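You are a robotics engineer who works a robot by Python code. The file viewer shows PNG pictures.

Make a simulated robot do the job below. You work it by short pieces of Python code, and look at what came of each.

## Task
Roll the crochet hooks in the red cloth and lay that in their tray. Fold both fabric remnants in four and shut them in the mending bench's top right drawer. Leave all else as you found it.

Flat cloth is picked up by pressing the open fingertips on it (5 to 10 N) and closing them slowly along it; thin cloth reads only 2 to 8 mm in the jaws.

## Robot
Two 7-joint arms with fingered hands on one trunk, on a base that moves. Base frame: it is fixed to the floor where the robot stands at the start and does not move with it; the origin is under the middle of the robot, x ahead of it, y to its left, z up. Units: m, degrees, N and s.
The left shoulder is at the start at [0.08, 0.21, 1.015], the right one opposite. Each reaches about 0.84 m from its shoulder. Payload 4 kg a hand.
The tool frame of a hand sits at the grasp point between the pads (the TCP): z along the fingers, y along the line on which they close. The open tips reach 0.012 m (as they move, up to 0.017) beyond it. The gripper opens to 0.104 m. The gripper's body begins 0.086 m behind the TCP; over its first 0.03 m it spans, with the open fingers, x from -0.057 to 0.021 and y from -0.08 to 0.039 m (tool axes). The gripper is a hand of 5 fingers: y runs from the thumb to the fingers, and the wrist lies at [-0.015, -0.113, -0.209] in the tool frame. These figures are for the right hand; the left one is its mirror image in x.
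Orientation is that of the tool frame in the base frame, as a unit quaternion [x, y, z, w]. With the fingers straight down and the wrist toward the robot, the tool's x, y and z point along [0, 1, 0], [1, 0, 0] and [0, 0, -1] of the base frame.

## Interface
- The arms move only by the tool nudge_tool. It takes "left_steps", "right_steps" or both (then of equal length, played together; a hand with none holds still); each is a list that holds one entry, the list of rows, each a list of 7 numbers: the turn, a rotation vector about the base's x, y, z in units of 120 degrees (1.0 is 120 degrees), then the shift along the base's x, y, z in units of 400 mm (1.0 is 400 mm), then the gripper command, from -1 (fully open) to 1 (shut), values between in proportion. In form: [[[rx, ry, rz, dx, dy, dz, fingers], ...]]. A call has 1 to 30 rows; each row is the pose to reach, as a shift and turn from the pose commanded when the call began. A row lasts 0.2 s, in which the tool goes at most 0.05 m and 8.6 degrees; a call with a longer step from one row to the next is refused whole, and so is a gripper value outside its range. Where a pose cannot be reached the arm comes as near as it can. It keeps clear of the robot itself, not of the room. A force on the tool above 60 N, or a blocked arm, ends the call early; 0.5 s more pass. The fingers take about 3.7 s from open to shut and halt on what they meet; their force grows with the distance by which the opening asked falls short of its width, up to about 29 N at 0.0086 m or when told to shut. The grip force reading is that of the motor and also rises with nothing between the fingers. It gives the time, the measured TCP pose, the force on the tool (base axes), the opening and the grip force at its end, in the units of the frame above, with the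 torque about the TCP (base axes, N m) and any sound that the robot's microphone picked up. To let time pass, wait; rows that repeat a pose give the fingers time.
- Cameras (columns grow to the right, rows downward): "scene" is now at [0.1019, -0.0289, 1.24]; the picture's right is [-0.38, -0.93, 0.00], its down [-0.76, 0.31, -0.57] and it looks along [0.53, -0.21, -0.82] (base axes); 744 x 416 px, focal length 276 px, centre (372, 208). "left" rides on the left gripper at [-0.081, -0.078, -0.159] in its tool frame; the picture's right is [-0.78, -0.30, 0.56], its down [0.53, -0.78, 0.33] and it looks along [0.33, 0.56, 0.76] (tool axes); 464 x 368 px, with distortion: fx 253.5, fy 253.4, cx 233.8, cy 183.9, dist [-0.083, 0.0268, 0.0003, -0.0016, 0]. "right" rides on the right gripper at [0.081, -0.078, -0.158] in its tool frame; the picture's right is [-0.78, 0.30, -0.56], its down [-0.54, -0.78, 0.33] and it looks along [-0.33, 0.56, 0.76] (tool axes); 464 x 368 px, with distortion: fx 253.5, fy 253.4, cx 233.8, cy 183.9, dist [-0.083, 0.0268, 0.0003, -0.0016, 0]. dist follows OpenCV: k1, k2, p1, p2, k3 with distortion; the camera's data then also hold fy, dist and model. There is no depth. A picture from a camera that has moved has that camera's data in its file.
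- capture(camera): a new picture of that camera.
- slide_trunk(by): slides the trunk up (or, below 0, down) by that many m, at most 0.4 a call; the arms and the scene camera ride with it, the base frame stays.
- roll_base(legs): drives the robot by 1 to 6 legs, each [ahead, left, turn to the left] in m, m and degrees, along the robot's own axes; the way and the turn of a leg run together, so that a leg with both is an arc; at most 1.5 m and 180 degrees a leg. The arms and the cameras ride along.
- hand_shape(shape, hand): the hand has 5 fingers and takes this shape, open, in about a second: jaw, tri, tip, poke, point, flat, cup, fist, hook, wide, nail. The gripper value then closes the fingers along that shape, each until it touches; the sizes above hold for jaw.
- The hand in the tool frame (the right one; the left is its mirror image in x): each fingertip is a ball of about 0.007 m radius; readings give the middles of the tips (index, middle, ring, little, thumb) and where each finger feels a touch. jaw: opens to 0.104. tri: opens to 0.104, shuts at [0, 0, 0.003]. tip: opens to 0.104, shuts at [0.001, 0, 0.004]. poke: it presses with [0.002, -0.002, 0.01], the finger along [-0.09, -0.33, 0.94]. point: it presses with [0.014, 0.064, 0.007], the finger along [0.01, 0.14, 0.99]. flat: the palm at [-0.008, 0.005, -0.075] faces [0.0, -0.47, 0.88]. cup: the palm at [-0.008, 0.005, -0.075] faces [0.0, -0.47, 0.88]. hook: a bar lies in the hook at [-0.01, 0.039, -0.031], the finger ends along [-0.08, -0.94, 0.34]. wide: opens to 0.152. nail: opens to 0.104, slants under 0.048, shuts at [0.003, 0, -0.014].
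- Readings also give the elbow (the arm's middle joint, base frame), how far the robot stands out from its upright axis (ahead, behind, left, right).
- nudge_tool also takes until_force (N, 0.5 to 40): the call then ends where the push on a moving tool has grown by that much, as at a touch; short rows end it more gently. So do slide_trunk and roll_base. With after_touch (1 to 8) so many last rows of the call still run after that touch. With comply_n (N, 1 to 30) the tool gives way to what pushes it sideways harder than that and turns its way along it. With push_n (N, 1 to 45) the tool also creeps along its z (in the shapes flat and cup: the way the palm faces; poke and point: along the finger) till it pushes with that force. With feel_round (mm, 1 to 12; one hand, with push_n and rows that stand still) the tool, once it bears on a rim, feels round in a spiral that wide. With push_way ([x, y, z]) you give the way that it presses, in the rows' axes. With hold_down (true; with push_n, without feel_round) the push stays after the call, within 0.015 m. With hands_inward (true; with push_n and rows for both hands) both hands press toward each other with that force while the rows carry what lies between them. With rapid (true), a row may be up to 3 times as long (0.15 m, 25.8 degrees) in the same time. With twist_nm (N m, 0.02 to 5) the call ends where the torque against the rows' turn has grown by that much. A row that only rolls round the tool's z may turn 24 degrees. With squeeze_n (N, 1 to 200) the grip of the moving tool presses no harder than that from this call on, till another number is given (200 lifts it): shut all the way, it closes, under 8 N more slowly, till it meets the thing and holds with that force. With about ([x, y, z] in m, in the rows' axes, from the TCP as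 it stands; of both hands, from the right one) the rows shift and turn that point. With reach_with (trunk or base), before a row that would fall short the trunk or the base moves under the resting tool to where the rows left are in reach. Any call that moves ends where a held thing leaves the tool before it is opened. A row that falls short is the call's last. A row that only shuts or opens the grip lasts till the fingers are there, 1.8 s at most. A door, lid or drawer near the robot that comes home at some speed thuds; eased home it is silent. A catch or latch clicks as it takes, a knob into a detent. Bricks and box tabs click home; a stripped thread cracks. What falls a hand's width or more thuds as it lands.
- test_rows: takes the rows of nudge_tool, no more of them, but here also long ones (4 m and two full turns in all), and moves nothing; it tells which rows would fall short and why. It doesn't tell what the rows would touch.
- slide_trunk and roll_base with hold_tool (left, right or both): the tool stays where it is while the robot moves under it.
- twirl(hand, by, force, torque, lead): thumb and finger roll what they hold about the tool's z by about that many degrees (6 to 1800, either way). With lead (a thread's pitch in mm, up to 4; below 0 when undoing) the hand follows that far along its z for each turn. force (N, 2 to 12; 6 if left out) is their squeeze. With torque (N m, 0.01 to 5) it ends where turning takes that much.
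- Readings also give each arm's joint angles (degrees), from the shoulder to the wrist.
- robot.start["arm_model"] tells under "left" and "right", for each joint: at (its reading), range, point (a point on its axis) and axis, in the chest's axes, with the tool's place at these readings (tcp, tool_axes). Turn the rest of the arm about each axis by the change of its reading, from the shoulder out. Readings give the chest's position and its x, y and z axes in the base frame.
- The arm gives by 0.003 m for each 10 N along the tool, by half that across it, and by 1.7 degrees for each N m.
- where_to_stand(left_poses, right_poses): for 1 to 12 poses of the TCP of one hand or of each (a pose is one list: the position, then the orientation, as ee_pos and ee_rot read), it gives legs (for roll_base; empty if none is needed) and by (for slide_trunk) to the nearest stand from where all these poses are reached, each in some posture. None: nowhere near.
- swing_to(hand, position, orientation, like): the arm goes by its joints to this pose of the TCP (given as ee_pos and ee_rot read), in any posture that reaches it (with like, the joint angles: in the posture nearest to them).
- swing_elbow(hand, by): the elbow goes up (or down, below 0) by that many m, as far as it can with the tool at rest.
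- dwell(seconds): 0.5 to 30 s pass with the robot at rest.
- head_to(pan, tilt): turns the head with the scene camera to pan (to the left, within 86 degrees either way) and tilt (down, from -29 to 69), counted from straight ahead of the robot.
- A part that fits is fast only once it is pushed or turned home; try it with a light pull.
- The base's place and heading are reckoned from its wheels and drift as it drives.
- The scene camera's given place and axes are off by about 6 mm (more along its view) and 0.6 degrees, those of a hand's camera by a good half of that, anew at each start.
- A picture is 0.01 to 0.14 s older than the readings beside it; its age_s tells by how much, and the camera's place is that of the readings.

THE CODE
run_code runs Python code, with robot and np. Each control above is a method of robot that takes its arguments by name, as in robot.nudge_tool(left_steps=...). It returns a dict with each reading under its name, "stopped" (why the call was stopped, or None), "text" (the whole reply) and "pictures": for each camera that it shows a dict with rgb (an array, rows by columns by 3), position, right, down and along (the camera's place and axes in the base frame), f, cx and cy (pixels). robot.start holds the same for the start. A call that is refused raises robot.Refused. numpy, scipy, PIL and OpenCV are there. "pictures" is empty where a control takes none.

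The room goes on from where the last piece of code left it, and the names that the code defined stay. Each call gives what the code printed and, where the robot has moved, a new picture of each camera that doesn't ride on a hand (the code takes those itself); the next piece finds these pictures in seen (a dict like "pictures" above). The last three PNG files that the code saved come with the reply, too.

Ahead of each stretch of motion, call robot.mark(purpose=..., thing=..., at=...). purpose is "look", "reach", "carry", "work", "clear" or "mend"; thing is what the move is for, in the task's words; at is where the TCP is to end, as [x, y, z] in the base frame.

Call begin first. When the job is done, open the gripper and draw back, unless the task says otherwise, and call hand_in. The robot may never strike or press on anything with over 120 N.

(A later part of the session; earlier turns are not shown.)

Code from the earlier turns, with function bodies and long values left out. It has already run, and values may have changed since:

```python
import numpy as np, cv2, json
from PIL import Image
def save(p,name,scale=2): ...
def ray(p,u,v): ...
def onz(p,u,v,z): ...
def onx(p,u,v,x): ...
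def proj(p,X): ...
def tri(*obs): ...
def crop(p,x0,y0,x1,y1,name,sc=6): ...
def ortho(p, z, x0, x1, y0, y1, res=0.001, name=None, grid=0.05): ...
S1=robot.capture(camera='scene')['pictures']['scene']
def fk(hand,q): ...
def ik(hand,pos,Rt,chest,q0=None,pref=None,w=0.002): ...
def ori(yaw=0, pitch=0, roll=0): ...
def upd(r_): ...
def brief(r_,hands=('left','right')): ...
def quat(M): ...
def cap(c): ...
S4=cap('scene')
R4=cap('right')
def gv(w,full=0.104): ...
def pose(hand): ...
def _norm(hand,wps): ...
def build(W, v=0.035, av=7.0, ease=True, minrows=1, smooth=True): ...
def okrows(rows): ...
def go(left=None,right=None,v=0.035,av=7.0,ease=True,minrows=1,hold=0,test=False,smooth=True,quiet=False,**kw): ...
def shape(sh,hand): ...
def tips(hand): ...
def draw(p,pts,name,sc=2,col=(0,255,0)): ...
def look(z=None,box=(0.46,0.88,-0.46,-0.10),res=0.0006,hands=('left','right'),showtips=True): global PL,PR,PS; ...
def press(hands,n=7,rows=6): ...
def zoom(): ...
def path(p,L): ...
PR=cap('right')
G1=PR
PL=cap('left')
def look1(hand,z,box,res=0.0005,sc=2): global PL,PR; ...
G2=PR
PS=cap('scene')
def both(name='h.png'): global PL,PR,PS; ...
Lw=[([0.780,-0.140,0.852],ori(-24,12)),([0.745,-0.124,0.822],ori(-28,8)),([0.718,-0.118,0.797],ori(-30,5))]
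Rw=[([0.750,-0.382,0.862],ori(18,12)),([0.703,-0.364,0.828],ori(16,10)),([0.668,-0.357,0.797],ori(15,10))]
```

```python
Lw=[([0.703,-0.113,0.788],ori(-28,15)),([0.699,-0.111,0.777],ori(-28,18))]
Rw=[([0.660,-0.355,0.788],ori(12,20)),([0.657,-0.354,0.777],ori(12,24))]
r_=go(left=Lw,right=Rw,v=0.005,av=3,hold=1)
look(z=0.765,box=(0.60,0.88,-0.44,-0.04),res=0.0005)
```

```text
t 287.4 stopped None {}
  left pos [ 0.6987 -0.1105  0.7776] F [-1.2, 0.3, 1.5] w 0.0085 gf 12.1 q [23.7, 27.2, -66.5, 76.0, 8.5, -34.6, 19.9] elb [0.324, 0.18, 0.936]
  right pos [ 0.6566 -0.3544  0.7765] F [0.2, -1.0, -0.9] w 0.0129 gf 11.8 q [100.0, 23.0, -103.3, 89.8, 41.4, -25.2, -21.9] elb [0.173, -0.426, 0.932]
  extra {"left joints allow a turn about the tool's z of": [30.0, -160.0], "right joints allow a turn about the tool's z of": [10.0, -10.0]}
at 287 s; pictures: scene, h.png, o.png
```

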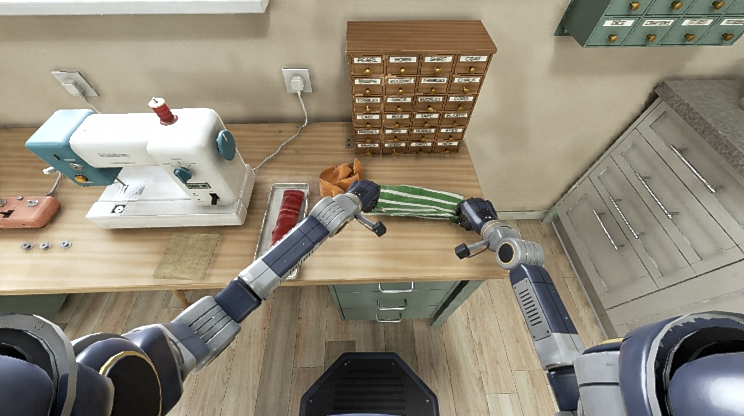

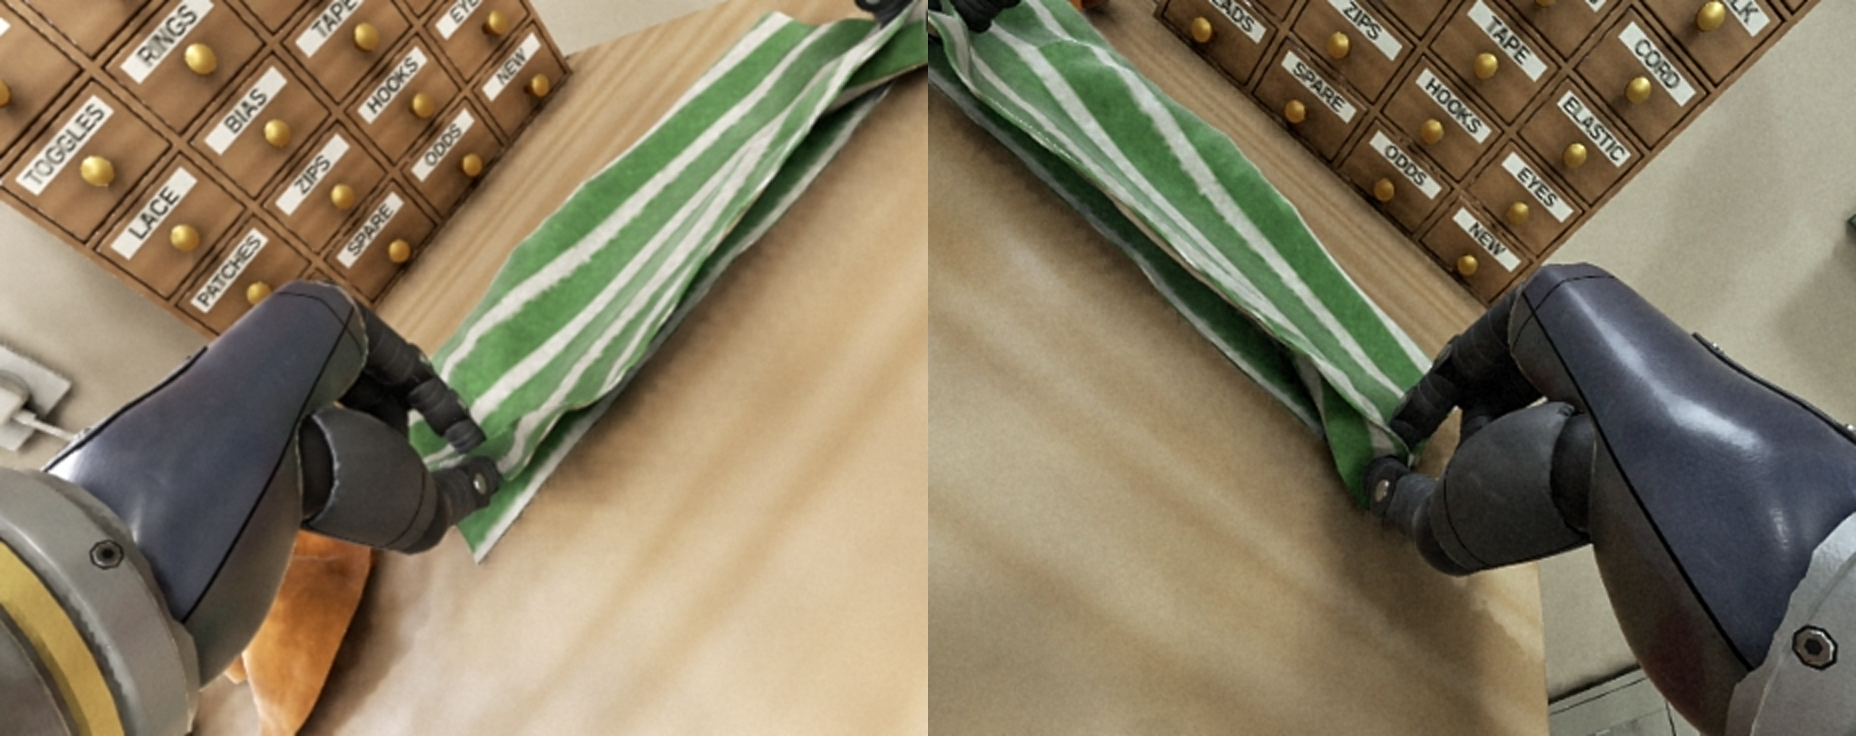

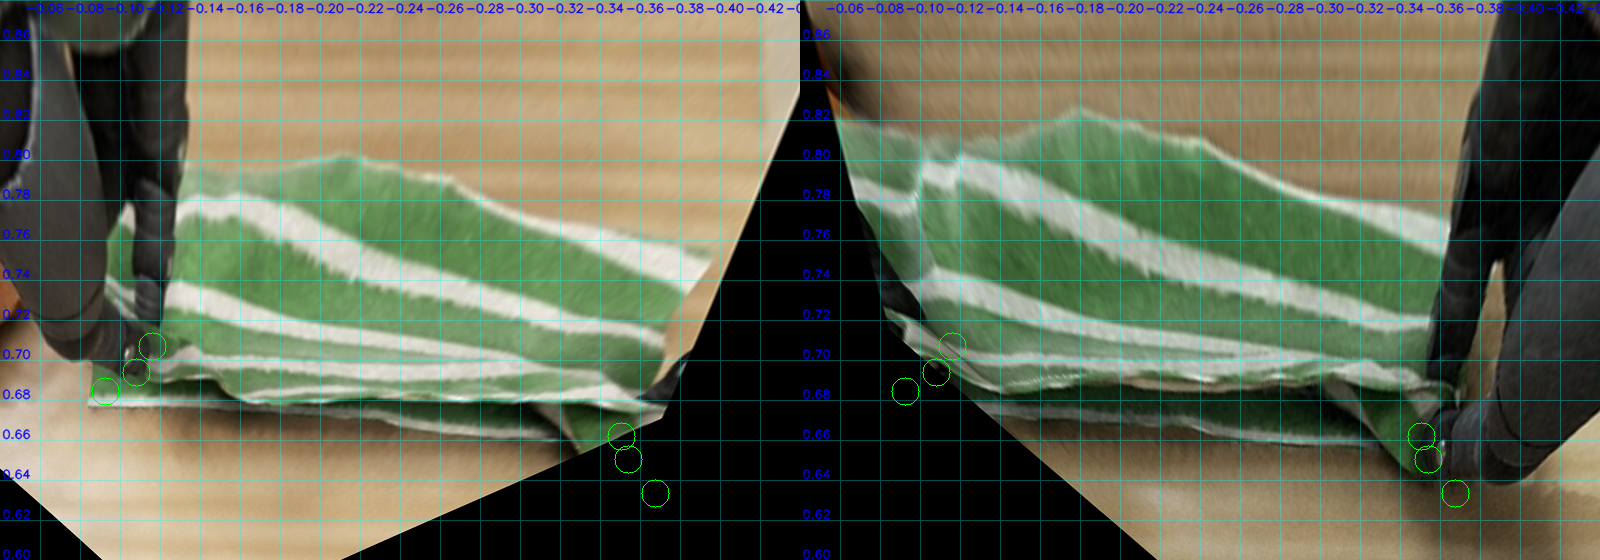

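```python
robot.mark(purpose='clear',thing='striped fabric remnant',at=[0.62,-0.36,0.85])
r_=go(left=[([0.690,-0.106,0.780],None,gv(0.03))],right=[([0.647,-0.356,0.782],None,gv(0.03))],minrows=4,hold=1)
Lw=[([0.675,-0.098,0.795],None),([0.665,-0.085,0.86],ori(-15,5),gv(0.04))]
Rw=[([0.630,-0.360,0.797],None),([0.64,-0.36,0.86],ori(12,5),gv(0.04))]
r_=go(left=Lw,right=Rw,v=[0.008,0.018])
look(z=0.765,box=(0.60,0.88,-0.44,-0.04),res=0.0005,showtips=False)
```

```text
t 288.8 stopped None {}
  left pos [ 0.6896 -0.1059  0.7797] F [-0.5, 1.1, 0.3] w 0.0296 gf 0.0 q [26.4, 25.3, -67.6, 78.7, 8.3, -35.5, 18.2] elb [0.313, 0.181, 0.932]
  right pos [ 0.6472 -0.3558  0.7822] F [-0.5, -1.2, 0.8] w 0.0296 gf 0.0 q [101.1, 28.2, -108.5, 92.4, 37.8, -22.9, -12.7] elb [0.167, -0.451, 0.945]
  extra {"left joints allow a turn about the tool's z of": [30.0, -170.0], "right joints allow a turn about the tool's z of": [10.0, -300.0]}
t 291.0 stopped None {}
  left pos [ 0.6653 -0.0856  0.86  ] F [0.2, -0.2, 0.6] w 0.0391 gf 0.0 q [18.0, 33.2, -59.4, 92.2, 8.1, -71.6, 31.9] elb [0.355, 0.175, 0.95]
  right pos [ 0.6407 -0.36    0.8605] F [0.0, -0.9, -0.8] w 0.0411 gf 0.0 q [76.6, 46.5, -89.2, 102.3, 39.3, -57.3, 11.8] elb [0.245, -0.526, 0.999]
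  extra {"left joints allow a turn about the tool's z of": [170.0, -160.0], "right joints allow a turn about the tool's z of": [100.0, -180.0]}
at 291 s; pictures: scene, h.png, o.png
```

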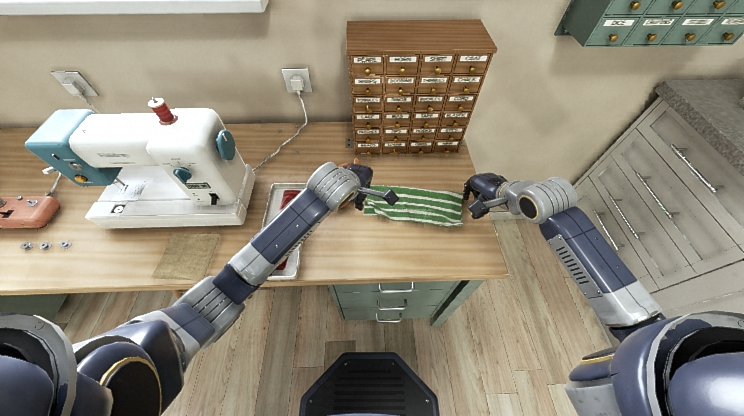

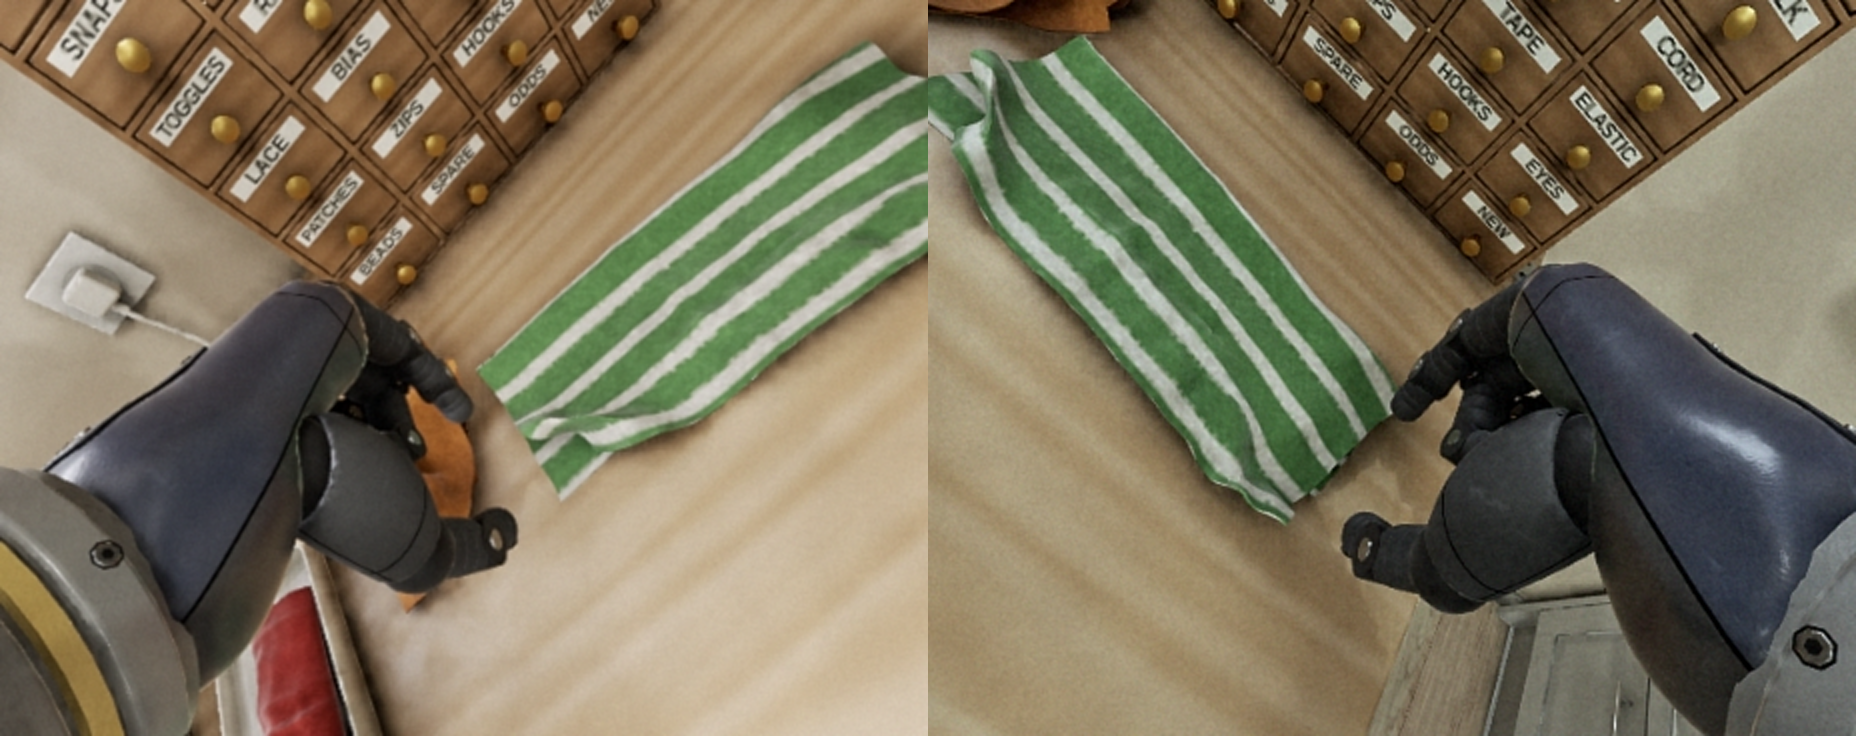

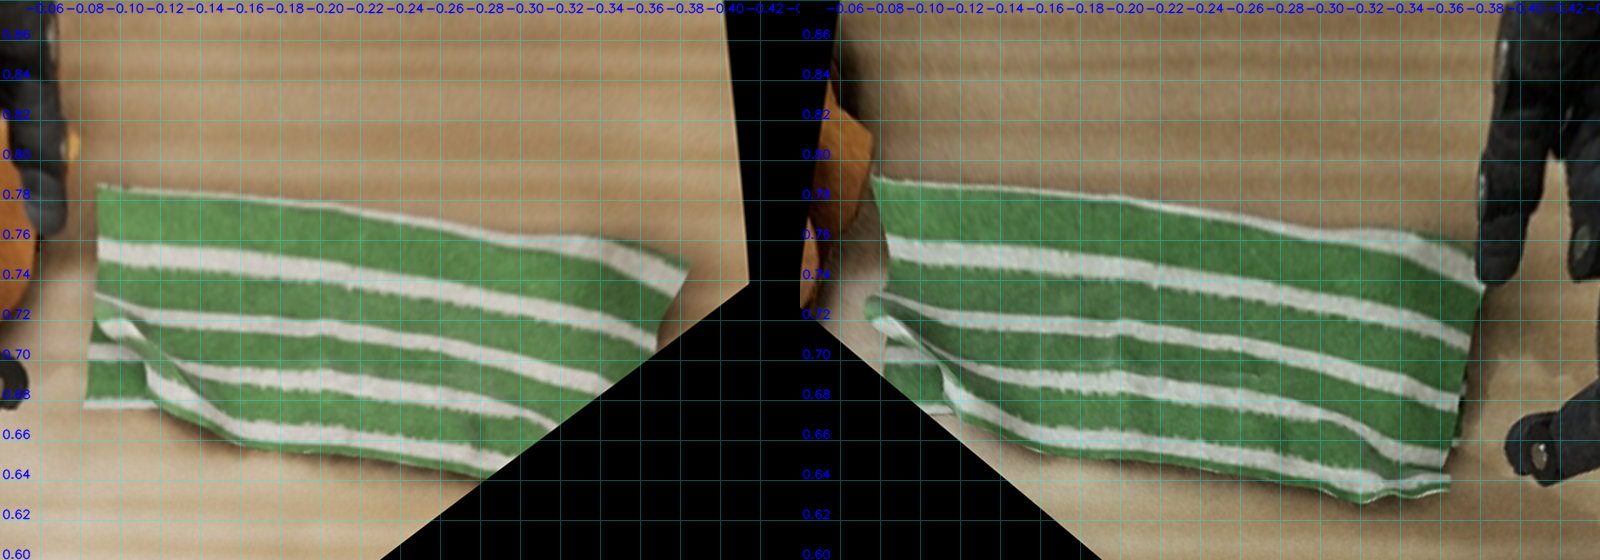

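```python
a=cv2.resize(PL['rgb'][160:270,220:370],None,fx=6,fy=6,interpolation=cv2.INTER_CUBIC)
b=cv2.resize(PR['rgb'][0:110,0:150],None,fx=6,fy=6,interpolation=cv2.INTER_CUBIC)
Image.fromarray(np.hstack([a,b])).save('c.png')
print(tri((PL,262,219),(PR,22,27)),tri((PL,288,217),(PR,27,60)),tri((PL,300,225),(PR,13,72)))
```

```text
(array([ 0.7082, -0.0899,  0.7826]), [0.0005026904405420234, 0.0005026904405418994]) (array([ 0.6965, -0.1107,  0.7648]), [0.0019407765328794894, 0.00194077653287961]) (array([ 0.6803, -0.1142,  0.7596]), [0.003685004336506885, 0.0036850043365068276])
at 291 s; pictures: c.png
```

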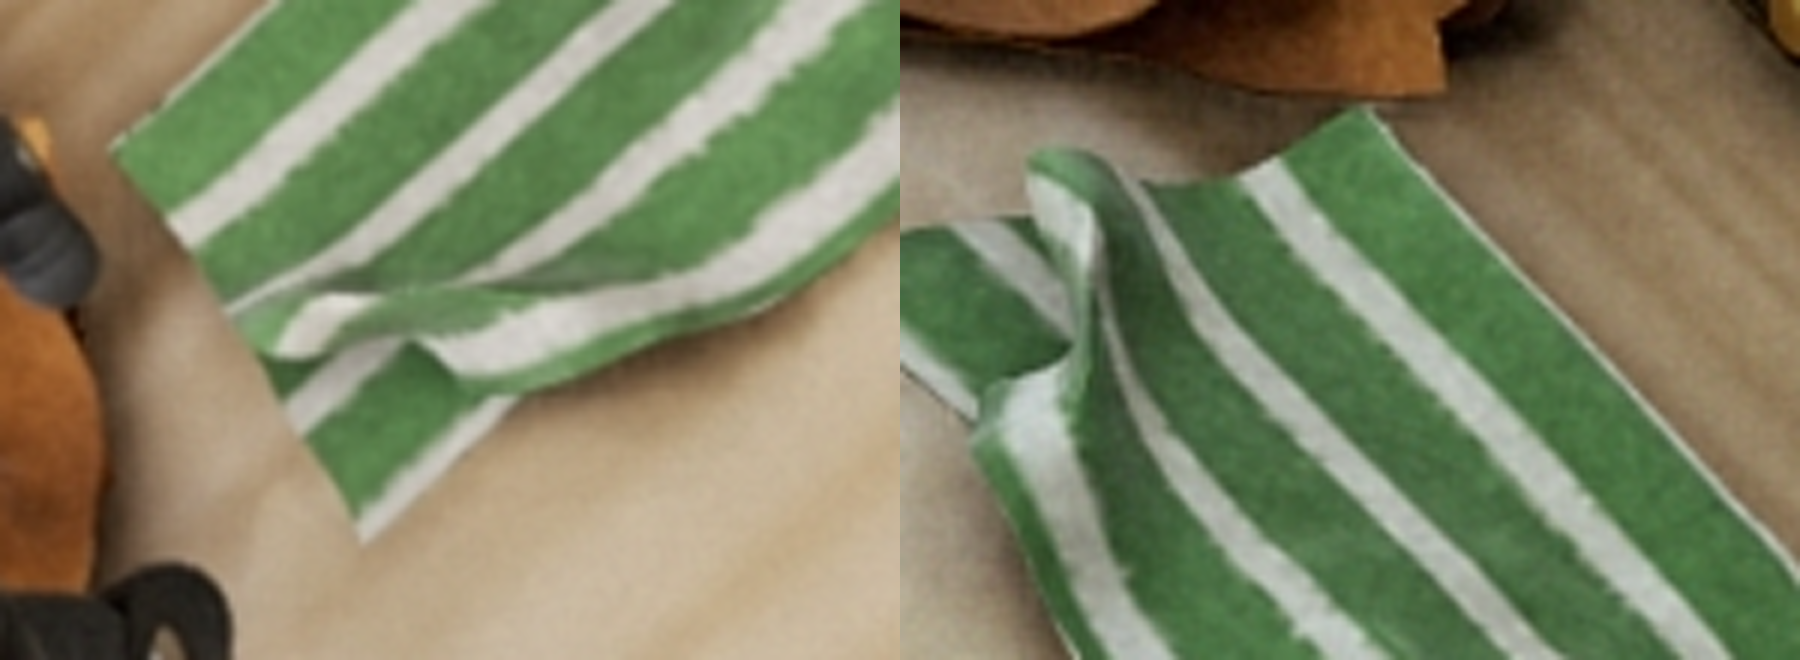

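```python
robot.mark(purpose='work',thing='striped fabric remnant',at=[0.70,-0.325,0.774])
Lw=[([0.685,-0.150,0.80],ori(-28,0),gv(0.006)),([0.685,-0.152,0.7745],None,gv(0.006))]
Rw=[([0.668,-0.322,0.80],ori(20,0),gv(0.006)),([0.668,-0.320,0.7745],None,gv(0.006))]
r_=go(left=Lw,right=Rw,v=[0.014,0.007],hold=1)
r_=go(left=[([0.703,-0.153,0.7742],None)],right=[([0.688,-0.322,0.7742],None)],v=0.004,hold=1)
look(z=0.765,box=(0.60,0.88,-0.44,-0.04),res=0.0005)
```

```text
t 294.3 stopped None {}
  left pos [ 0.685  -0.1514  0.7742] F [-0.6, 1.0, 1.1] w 0.0075 gf 0.0 q [5.0, 39.8, -59.7, 67.0, 19.1, -55.2, 24.1] elb [0.394, 0.144, 0.969]
  right pos [ 0.6672 -0.3198  0.7741] F [-0.8, -1.6, 0.1] w 0.0071 gf 0.0 q [62.3, 44.9, -90.3, 84.0, 42.2, -48.6, 4.8] elb [0.294, -0.506, 0.994]
  extra {"left joints allow a turn about the tool's z of": [80.0, -90.0], "right joints allow a turn about the tool's z of": [180.0, -120.0]}
t 296.2 stopped None {}
  left pos [ 0.7029 -0.1532  0.7741] F [-1.2, -0.2, 0.5] w 0.0075 gf 0.1 q [3.3, 43.1, -59.9, 62.1, 22.1, -53.0, 23.5] elb [0.409, 0.14, 0.98]
  right pos [ 0.6885 -0.3222  0.7741] F [-1.7, -0.4, -0.9] w 0.0082 gf 0.0 q [57.6, 46.8, -87.3, 79.1, 44.9, -47.4, 3.5] elb [0.314, -0.504, 1.0]
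  extra {"left joints allow a turn about the tool's z of": [70.0, -90.0], "right joints allow a turn about the tool's z of": [160.0, -100.0]}
at 296 s; pictures: scene, h.png, o.png
```

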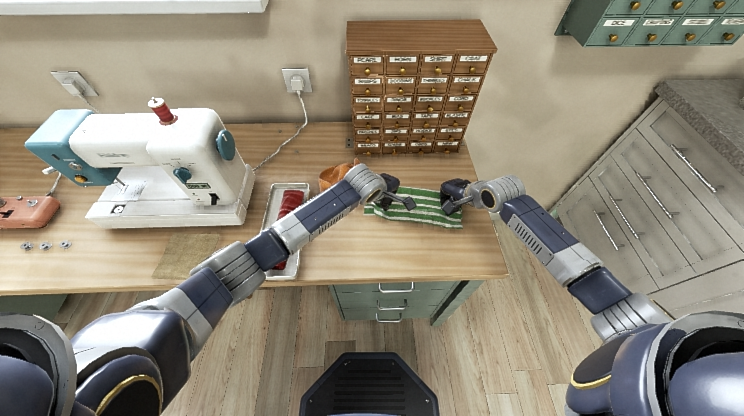

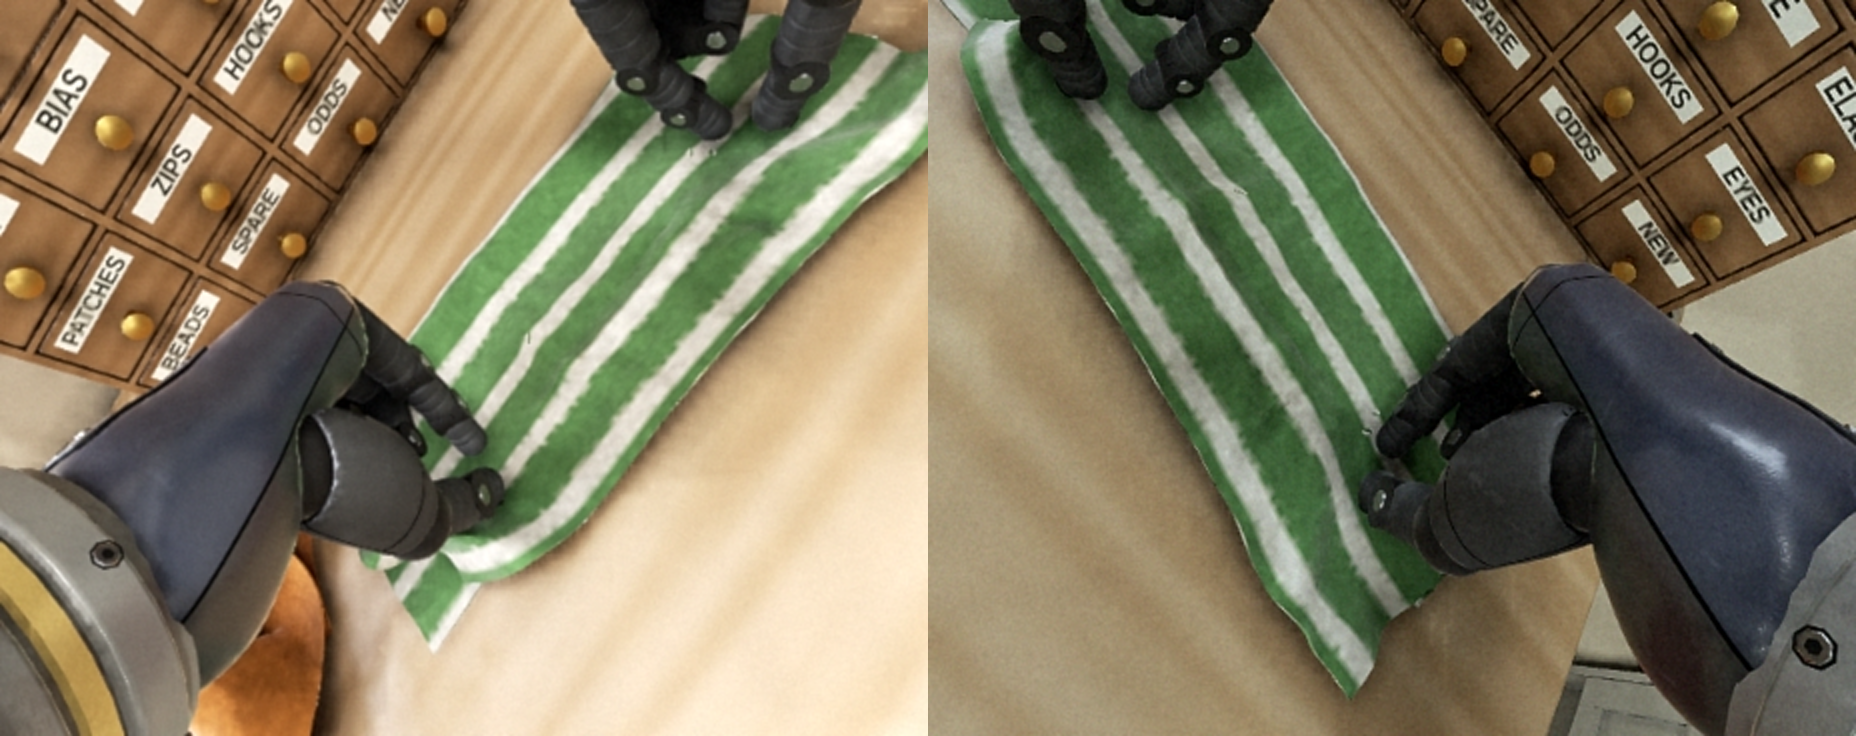

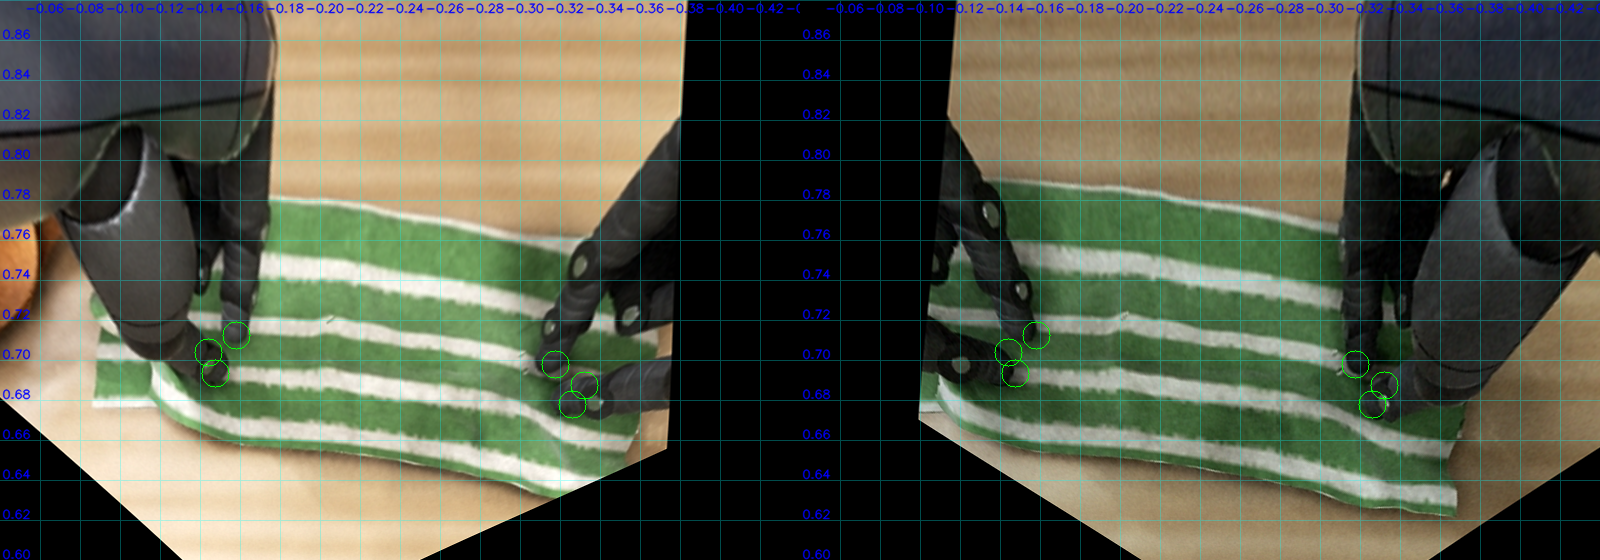

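```python
r_=go(left=[([0.703,-0.153,0.7722],None)],right=[([0.688,-0.322,0.7720],None)],minrows=2,hold=2)
r_=go(left=[([0.723,-0.155,0.7722],None)],right=[([0.714,-0.325,0.7720],None)],v=0.004,hold=1)
look(z=0.763,box=(0.60,0.88,-0.44,-0.04),res=0.0005)
```

```text
t 297.5 stopped None {}
  left pos [ 0.7029 -0.153   0.7728] F [-0.7, -0.2, 2.5] w 0.0078 gf 0.0 q [3.3, 43.0, -59.9, 61.9, 22.1, -52.7, 23.4] elb [0.408, 0.139, 0.98]
  right pos [ 0.6877 -0.3219  0.7719] F [0.4, -1.2, 0.0] w 0.0078 gf 5.6 q [57.6, 46.5, -87.4, 78.9, 44.7, -47.2, 3.4] elb [0.313, -0.503, 0.999]
  extra {'left_mean force': [-0.73, -0.08, 2.42], 'right_mean force': [-0.86, -1.16, 0.31], "left joints allow a turn about the tool's z of": [70.0, -90.0], "right joints allow a turn about the tool's z of": [160.0, -100.0]}
t 298.9 stopped stopped in row 3 (right hand): the held thing left the tool; the commanded pose is now the measured one {}
  left pos [ 0.7081 -0.1531  0.7728] F [-1.6, -0.7, 2.6] w 0.0071 gf 0.0 q [2.7, 43.8, -59.5, 60.5, 22.8, -52.2, 22.9] elb [0.411, 0.137, 0.983]
  right pos [ 0.6947 -0.3229  0.774 ] F [-0.2, -0.1, 1.5] w 0.0058 gf 0.0 q [56.2, 47.3, -86.4, 77.5, 45.7, -47.1, 2.9] elb [0.319, -0.503, 1.002]
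  extra {"left joints allow a turn about the tool's z of": [70.0, -90.0], "right joints allow a turn about the tool's z of": [150.0, -90.0], 'stopped in row 3 (right hand)': 'the held thing left the tool; the commanded pose is now the measured one'}
at 299 s; pictures: scene, h.png, o.png
```

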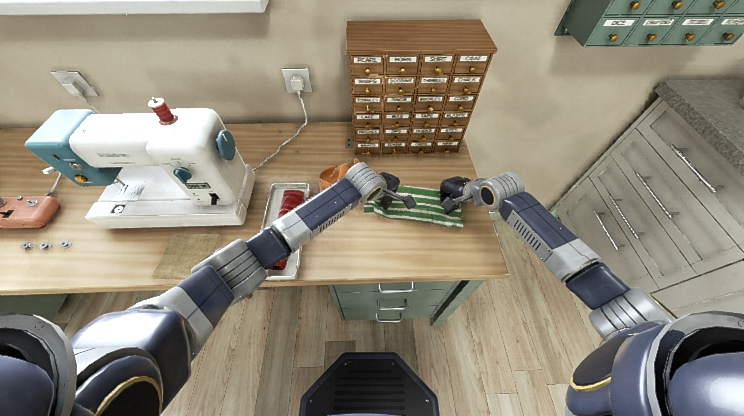

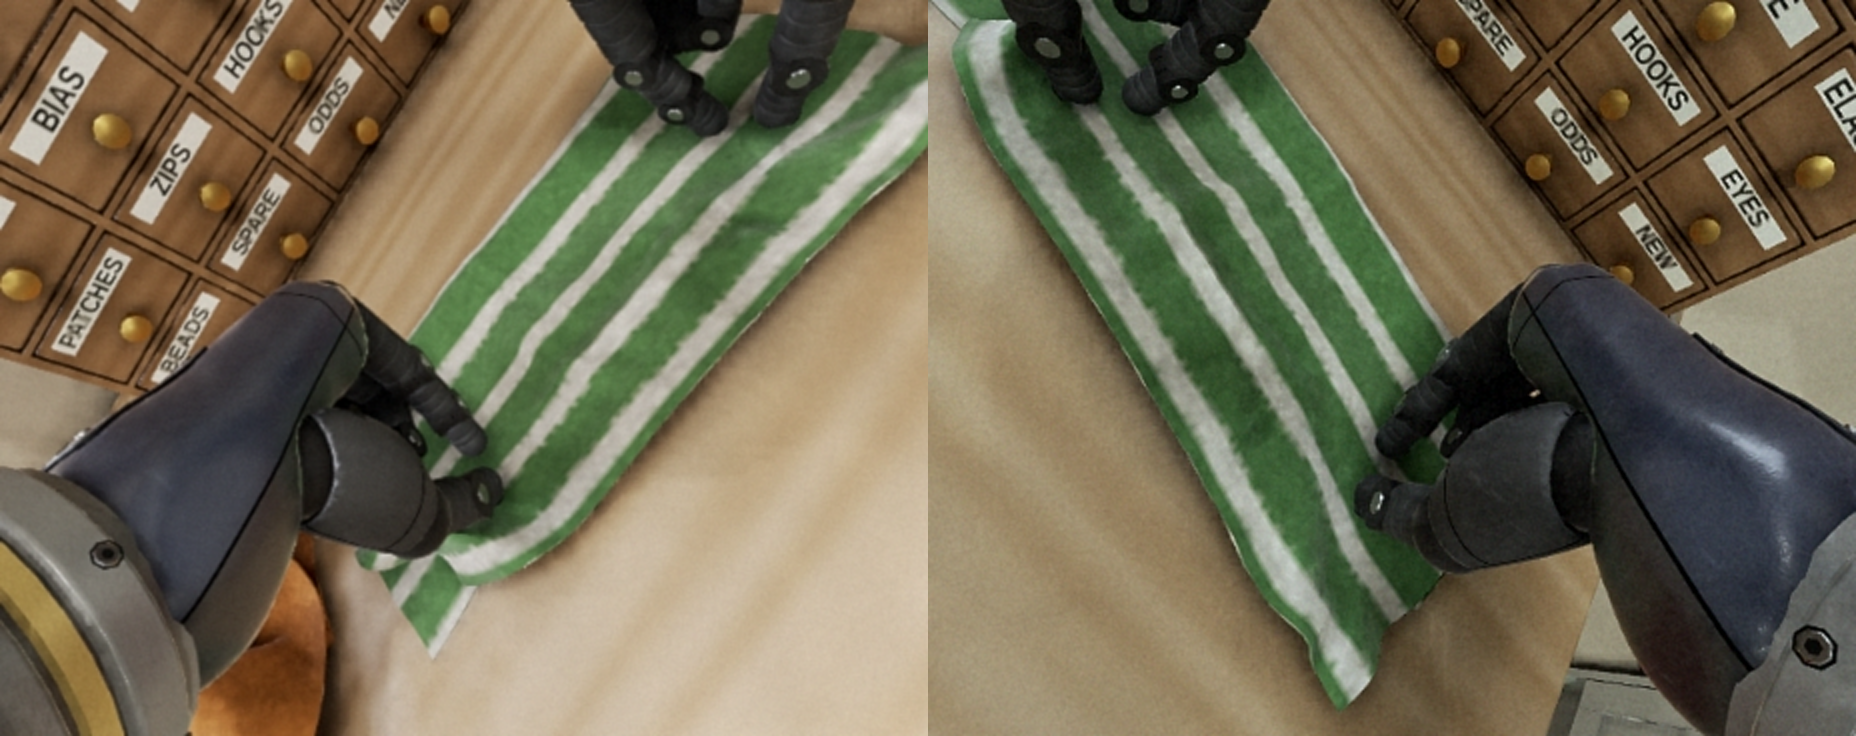

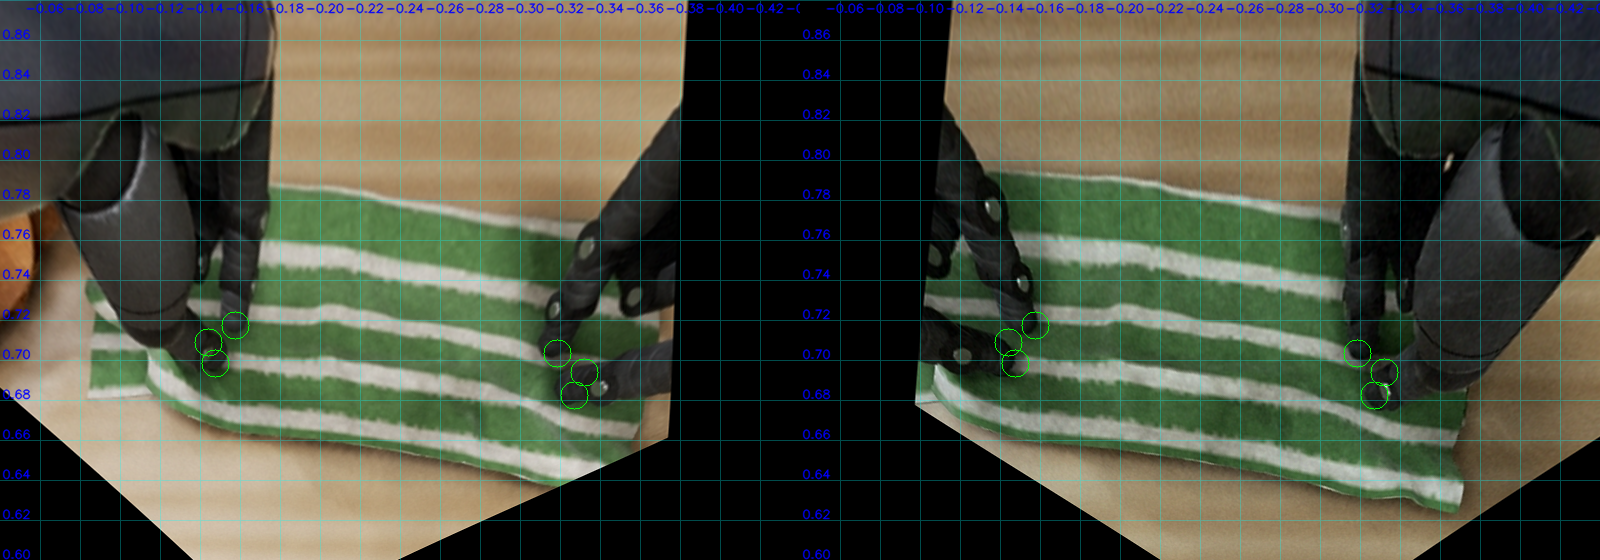

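```python
print(pose('left'),pose('right'))
both()
save(PS,'s.png',2)
save(PL,'l.png',2)
save(PR,'r.png',2)
```

```text
(array([ 0.7081, -0.1531,  0.7728]), array([[ 0.4694,  0.883 ,  0.0024],
       [ 0.883 , -0.4694,  0.0038],
       [ 0.0045,  0.0003, -1.    ]])) (array([ 0.6947, -0.3229,  0.774 ]), array([[-0.3438,  0.939 , -0.0005],
       [ 0.939 ,  0.3438,  0.0028],
       [ 0.0028,  0.0005, -1.    ]]))
at 299 s; pictures: s.png, l.png, r.png
```

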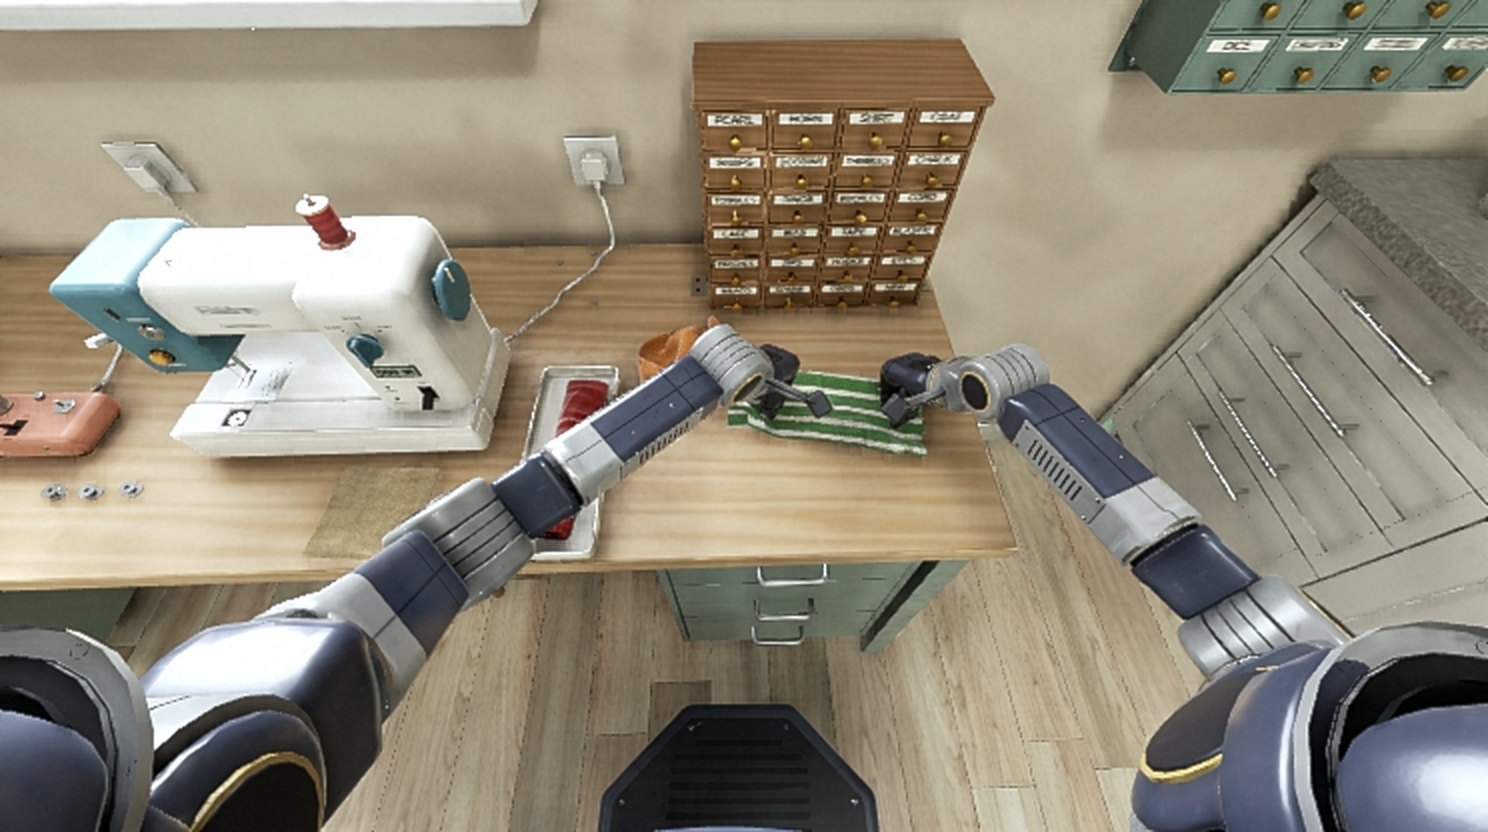

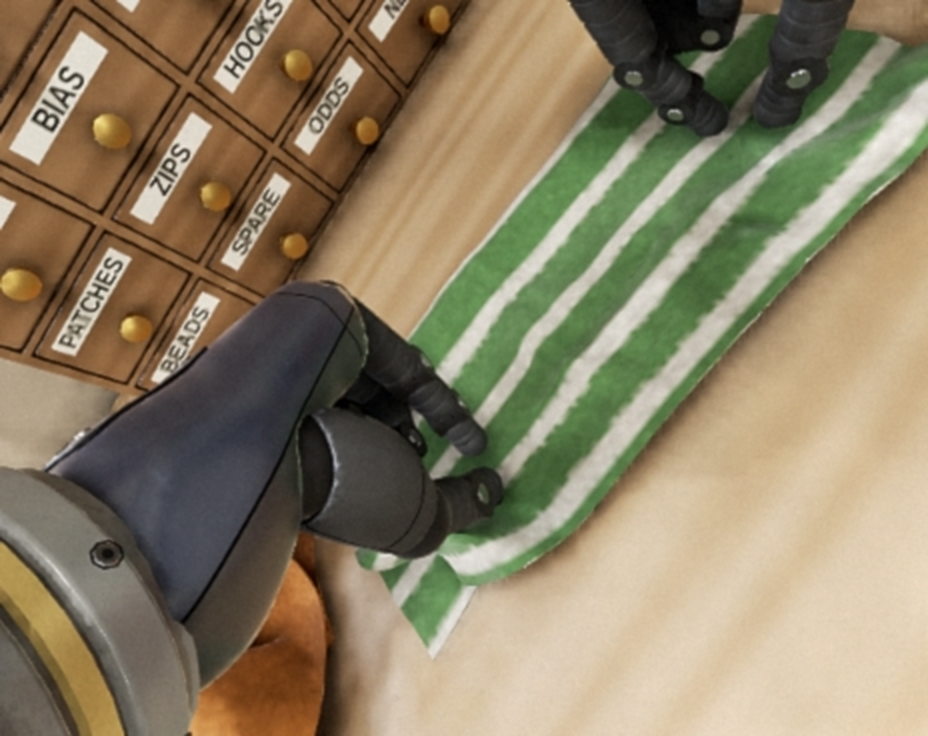

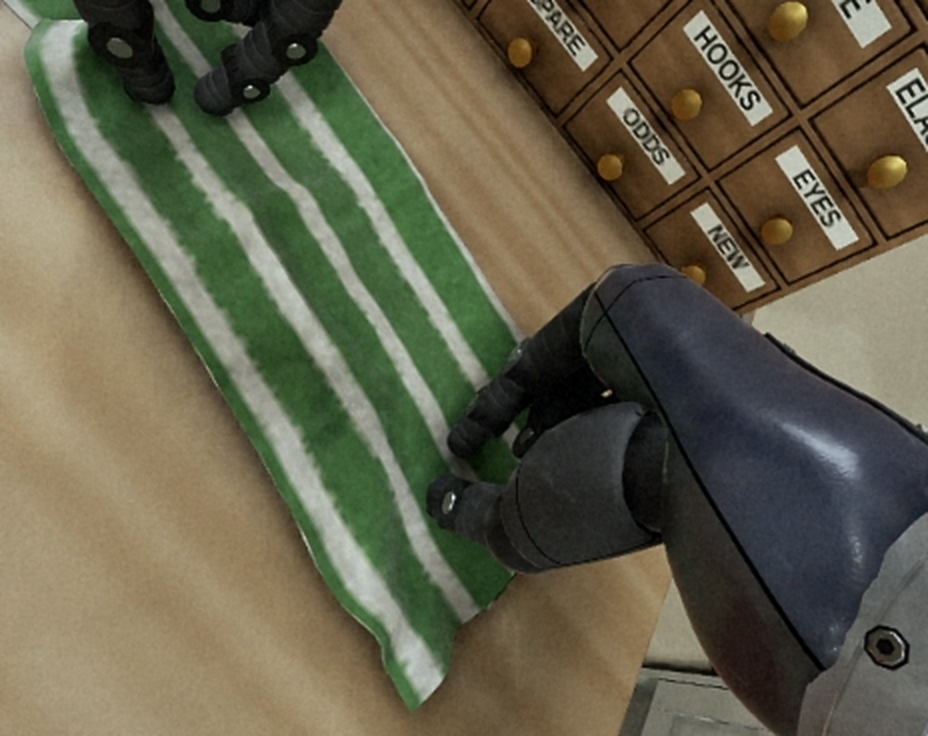

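```python
for k,v in list(globals().items()):
    if isinstance(v,dict) and 'rgb' in v:
        uv=proj(v,np.array([[0.77,0.0,0.79]]))[0]
        print(k,v['rgb'].shape,np.round(v['position'],3),np.round(v['along'],2),np.round(uv))
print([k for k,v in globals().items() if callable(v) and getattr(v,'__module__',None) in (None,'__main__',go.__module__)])
```

```text
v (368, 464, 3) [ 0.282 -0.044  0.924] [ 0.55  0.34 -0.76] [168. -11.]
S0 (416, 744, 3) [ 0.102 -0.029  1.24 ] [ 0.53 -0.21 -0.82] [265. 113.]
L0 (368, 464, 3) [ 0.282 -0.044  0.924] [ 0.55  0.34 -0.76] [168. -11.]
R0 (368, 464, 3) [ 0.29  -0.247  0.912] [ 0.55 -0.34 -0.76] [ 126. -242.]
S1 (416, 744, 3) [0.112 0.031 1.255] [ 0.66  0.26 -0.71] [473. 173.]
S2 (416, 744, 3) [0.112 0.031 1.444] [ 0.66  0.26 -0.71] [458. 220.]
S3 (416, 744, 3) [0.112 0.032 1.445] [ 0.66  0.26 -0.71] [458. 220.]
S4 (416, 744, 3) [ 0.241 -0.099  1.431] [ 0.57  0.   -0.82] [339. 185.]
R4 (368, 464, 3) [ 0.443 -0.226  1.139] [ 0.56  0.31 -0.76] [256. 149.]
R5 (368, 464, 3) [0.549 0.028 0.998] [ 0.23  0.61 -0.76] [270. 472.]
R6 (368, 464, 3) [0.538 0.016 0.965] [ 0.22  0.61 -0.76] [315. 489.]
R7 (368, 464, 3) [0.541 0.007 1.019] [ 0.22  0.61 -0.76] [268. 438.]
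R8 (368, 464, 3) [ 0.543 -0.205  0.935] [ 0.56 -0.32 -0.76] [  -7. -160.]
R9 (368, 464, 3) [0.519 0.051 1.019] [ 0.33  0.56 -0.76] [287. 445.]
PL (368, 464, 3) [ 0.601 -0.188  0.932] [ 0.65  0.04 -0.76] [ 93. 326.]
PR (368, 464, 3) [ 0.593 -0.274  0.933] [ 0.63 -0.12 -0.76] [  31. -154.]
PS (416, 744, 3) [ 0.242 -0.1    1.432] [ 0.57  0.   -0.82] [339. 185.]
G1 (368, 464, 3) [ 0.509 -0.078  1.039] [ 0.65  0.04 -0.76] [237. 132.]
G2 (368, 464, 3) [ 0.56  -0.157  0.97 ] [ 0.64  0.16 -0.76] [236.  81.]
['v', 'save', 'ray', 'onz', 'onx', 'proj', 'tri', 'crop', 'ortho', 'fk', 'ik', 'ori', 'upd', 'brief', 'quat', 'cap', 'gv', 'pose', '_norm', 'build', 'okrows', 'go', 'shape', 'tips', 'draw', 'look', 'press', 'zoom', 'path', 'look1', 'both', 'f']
at 299 s; pictures: none, as the robot has not moved
```

```python
def sub(p,c,half,sc):
    uv=proj(p,np.array([c]))[0]
    x0=int(max(0,uv[0]-half));y0=int(max(0,uv[1]-half))
    im=p['rgb'][y0:y0+2*half,x0:x0+2*half]
    print(x0,y0,sc)
    return cv2.resize(im,None,fx=sc,fy=sc,interpolation=cv2.INTER_CUBIC)
c=[0.77,0,0.79]
Image.fromarray(np.hstack([sub(G1,c,60,7),sub(R4,c,60,7)])).save('a.png')
Image.fromarray(sub(G2,c,80,6)).save('b.png')
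Image.fromarray(np.hstack([sub(S4,c,35,12),sub(S1,c,35,12)])).save('c.png')
```

```text
176 72 7
195 88 7
156 0 6
304 150 12
437 137 12
at 299 s; pictures: a.png, b.png, c.png
```

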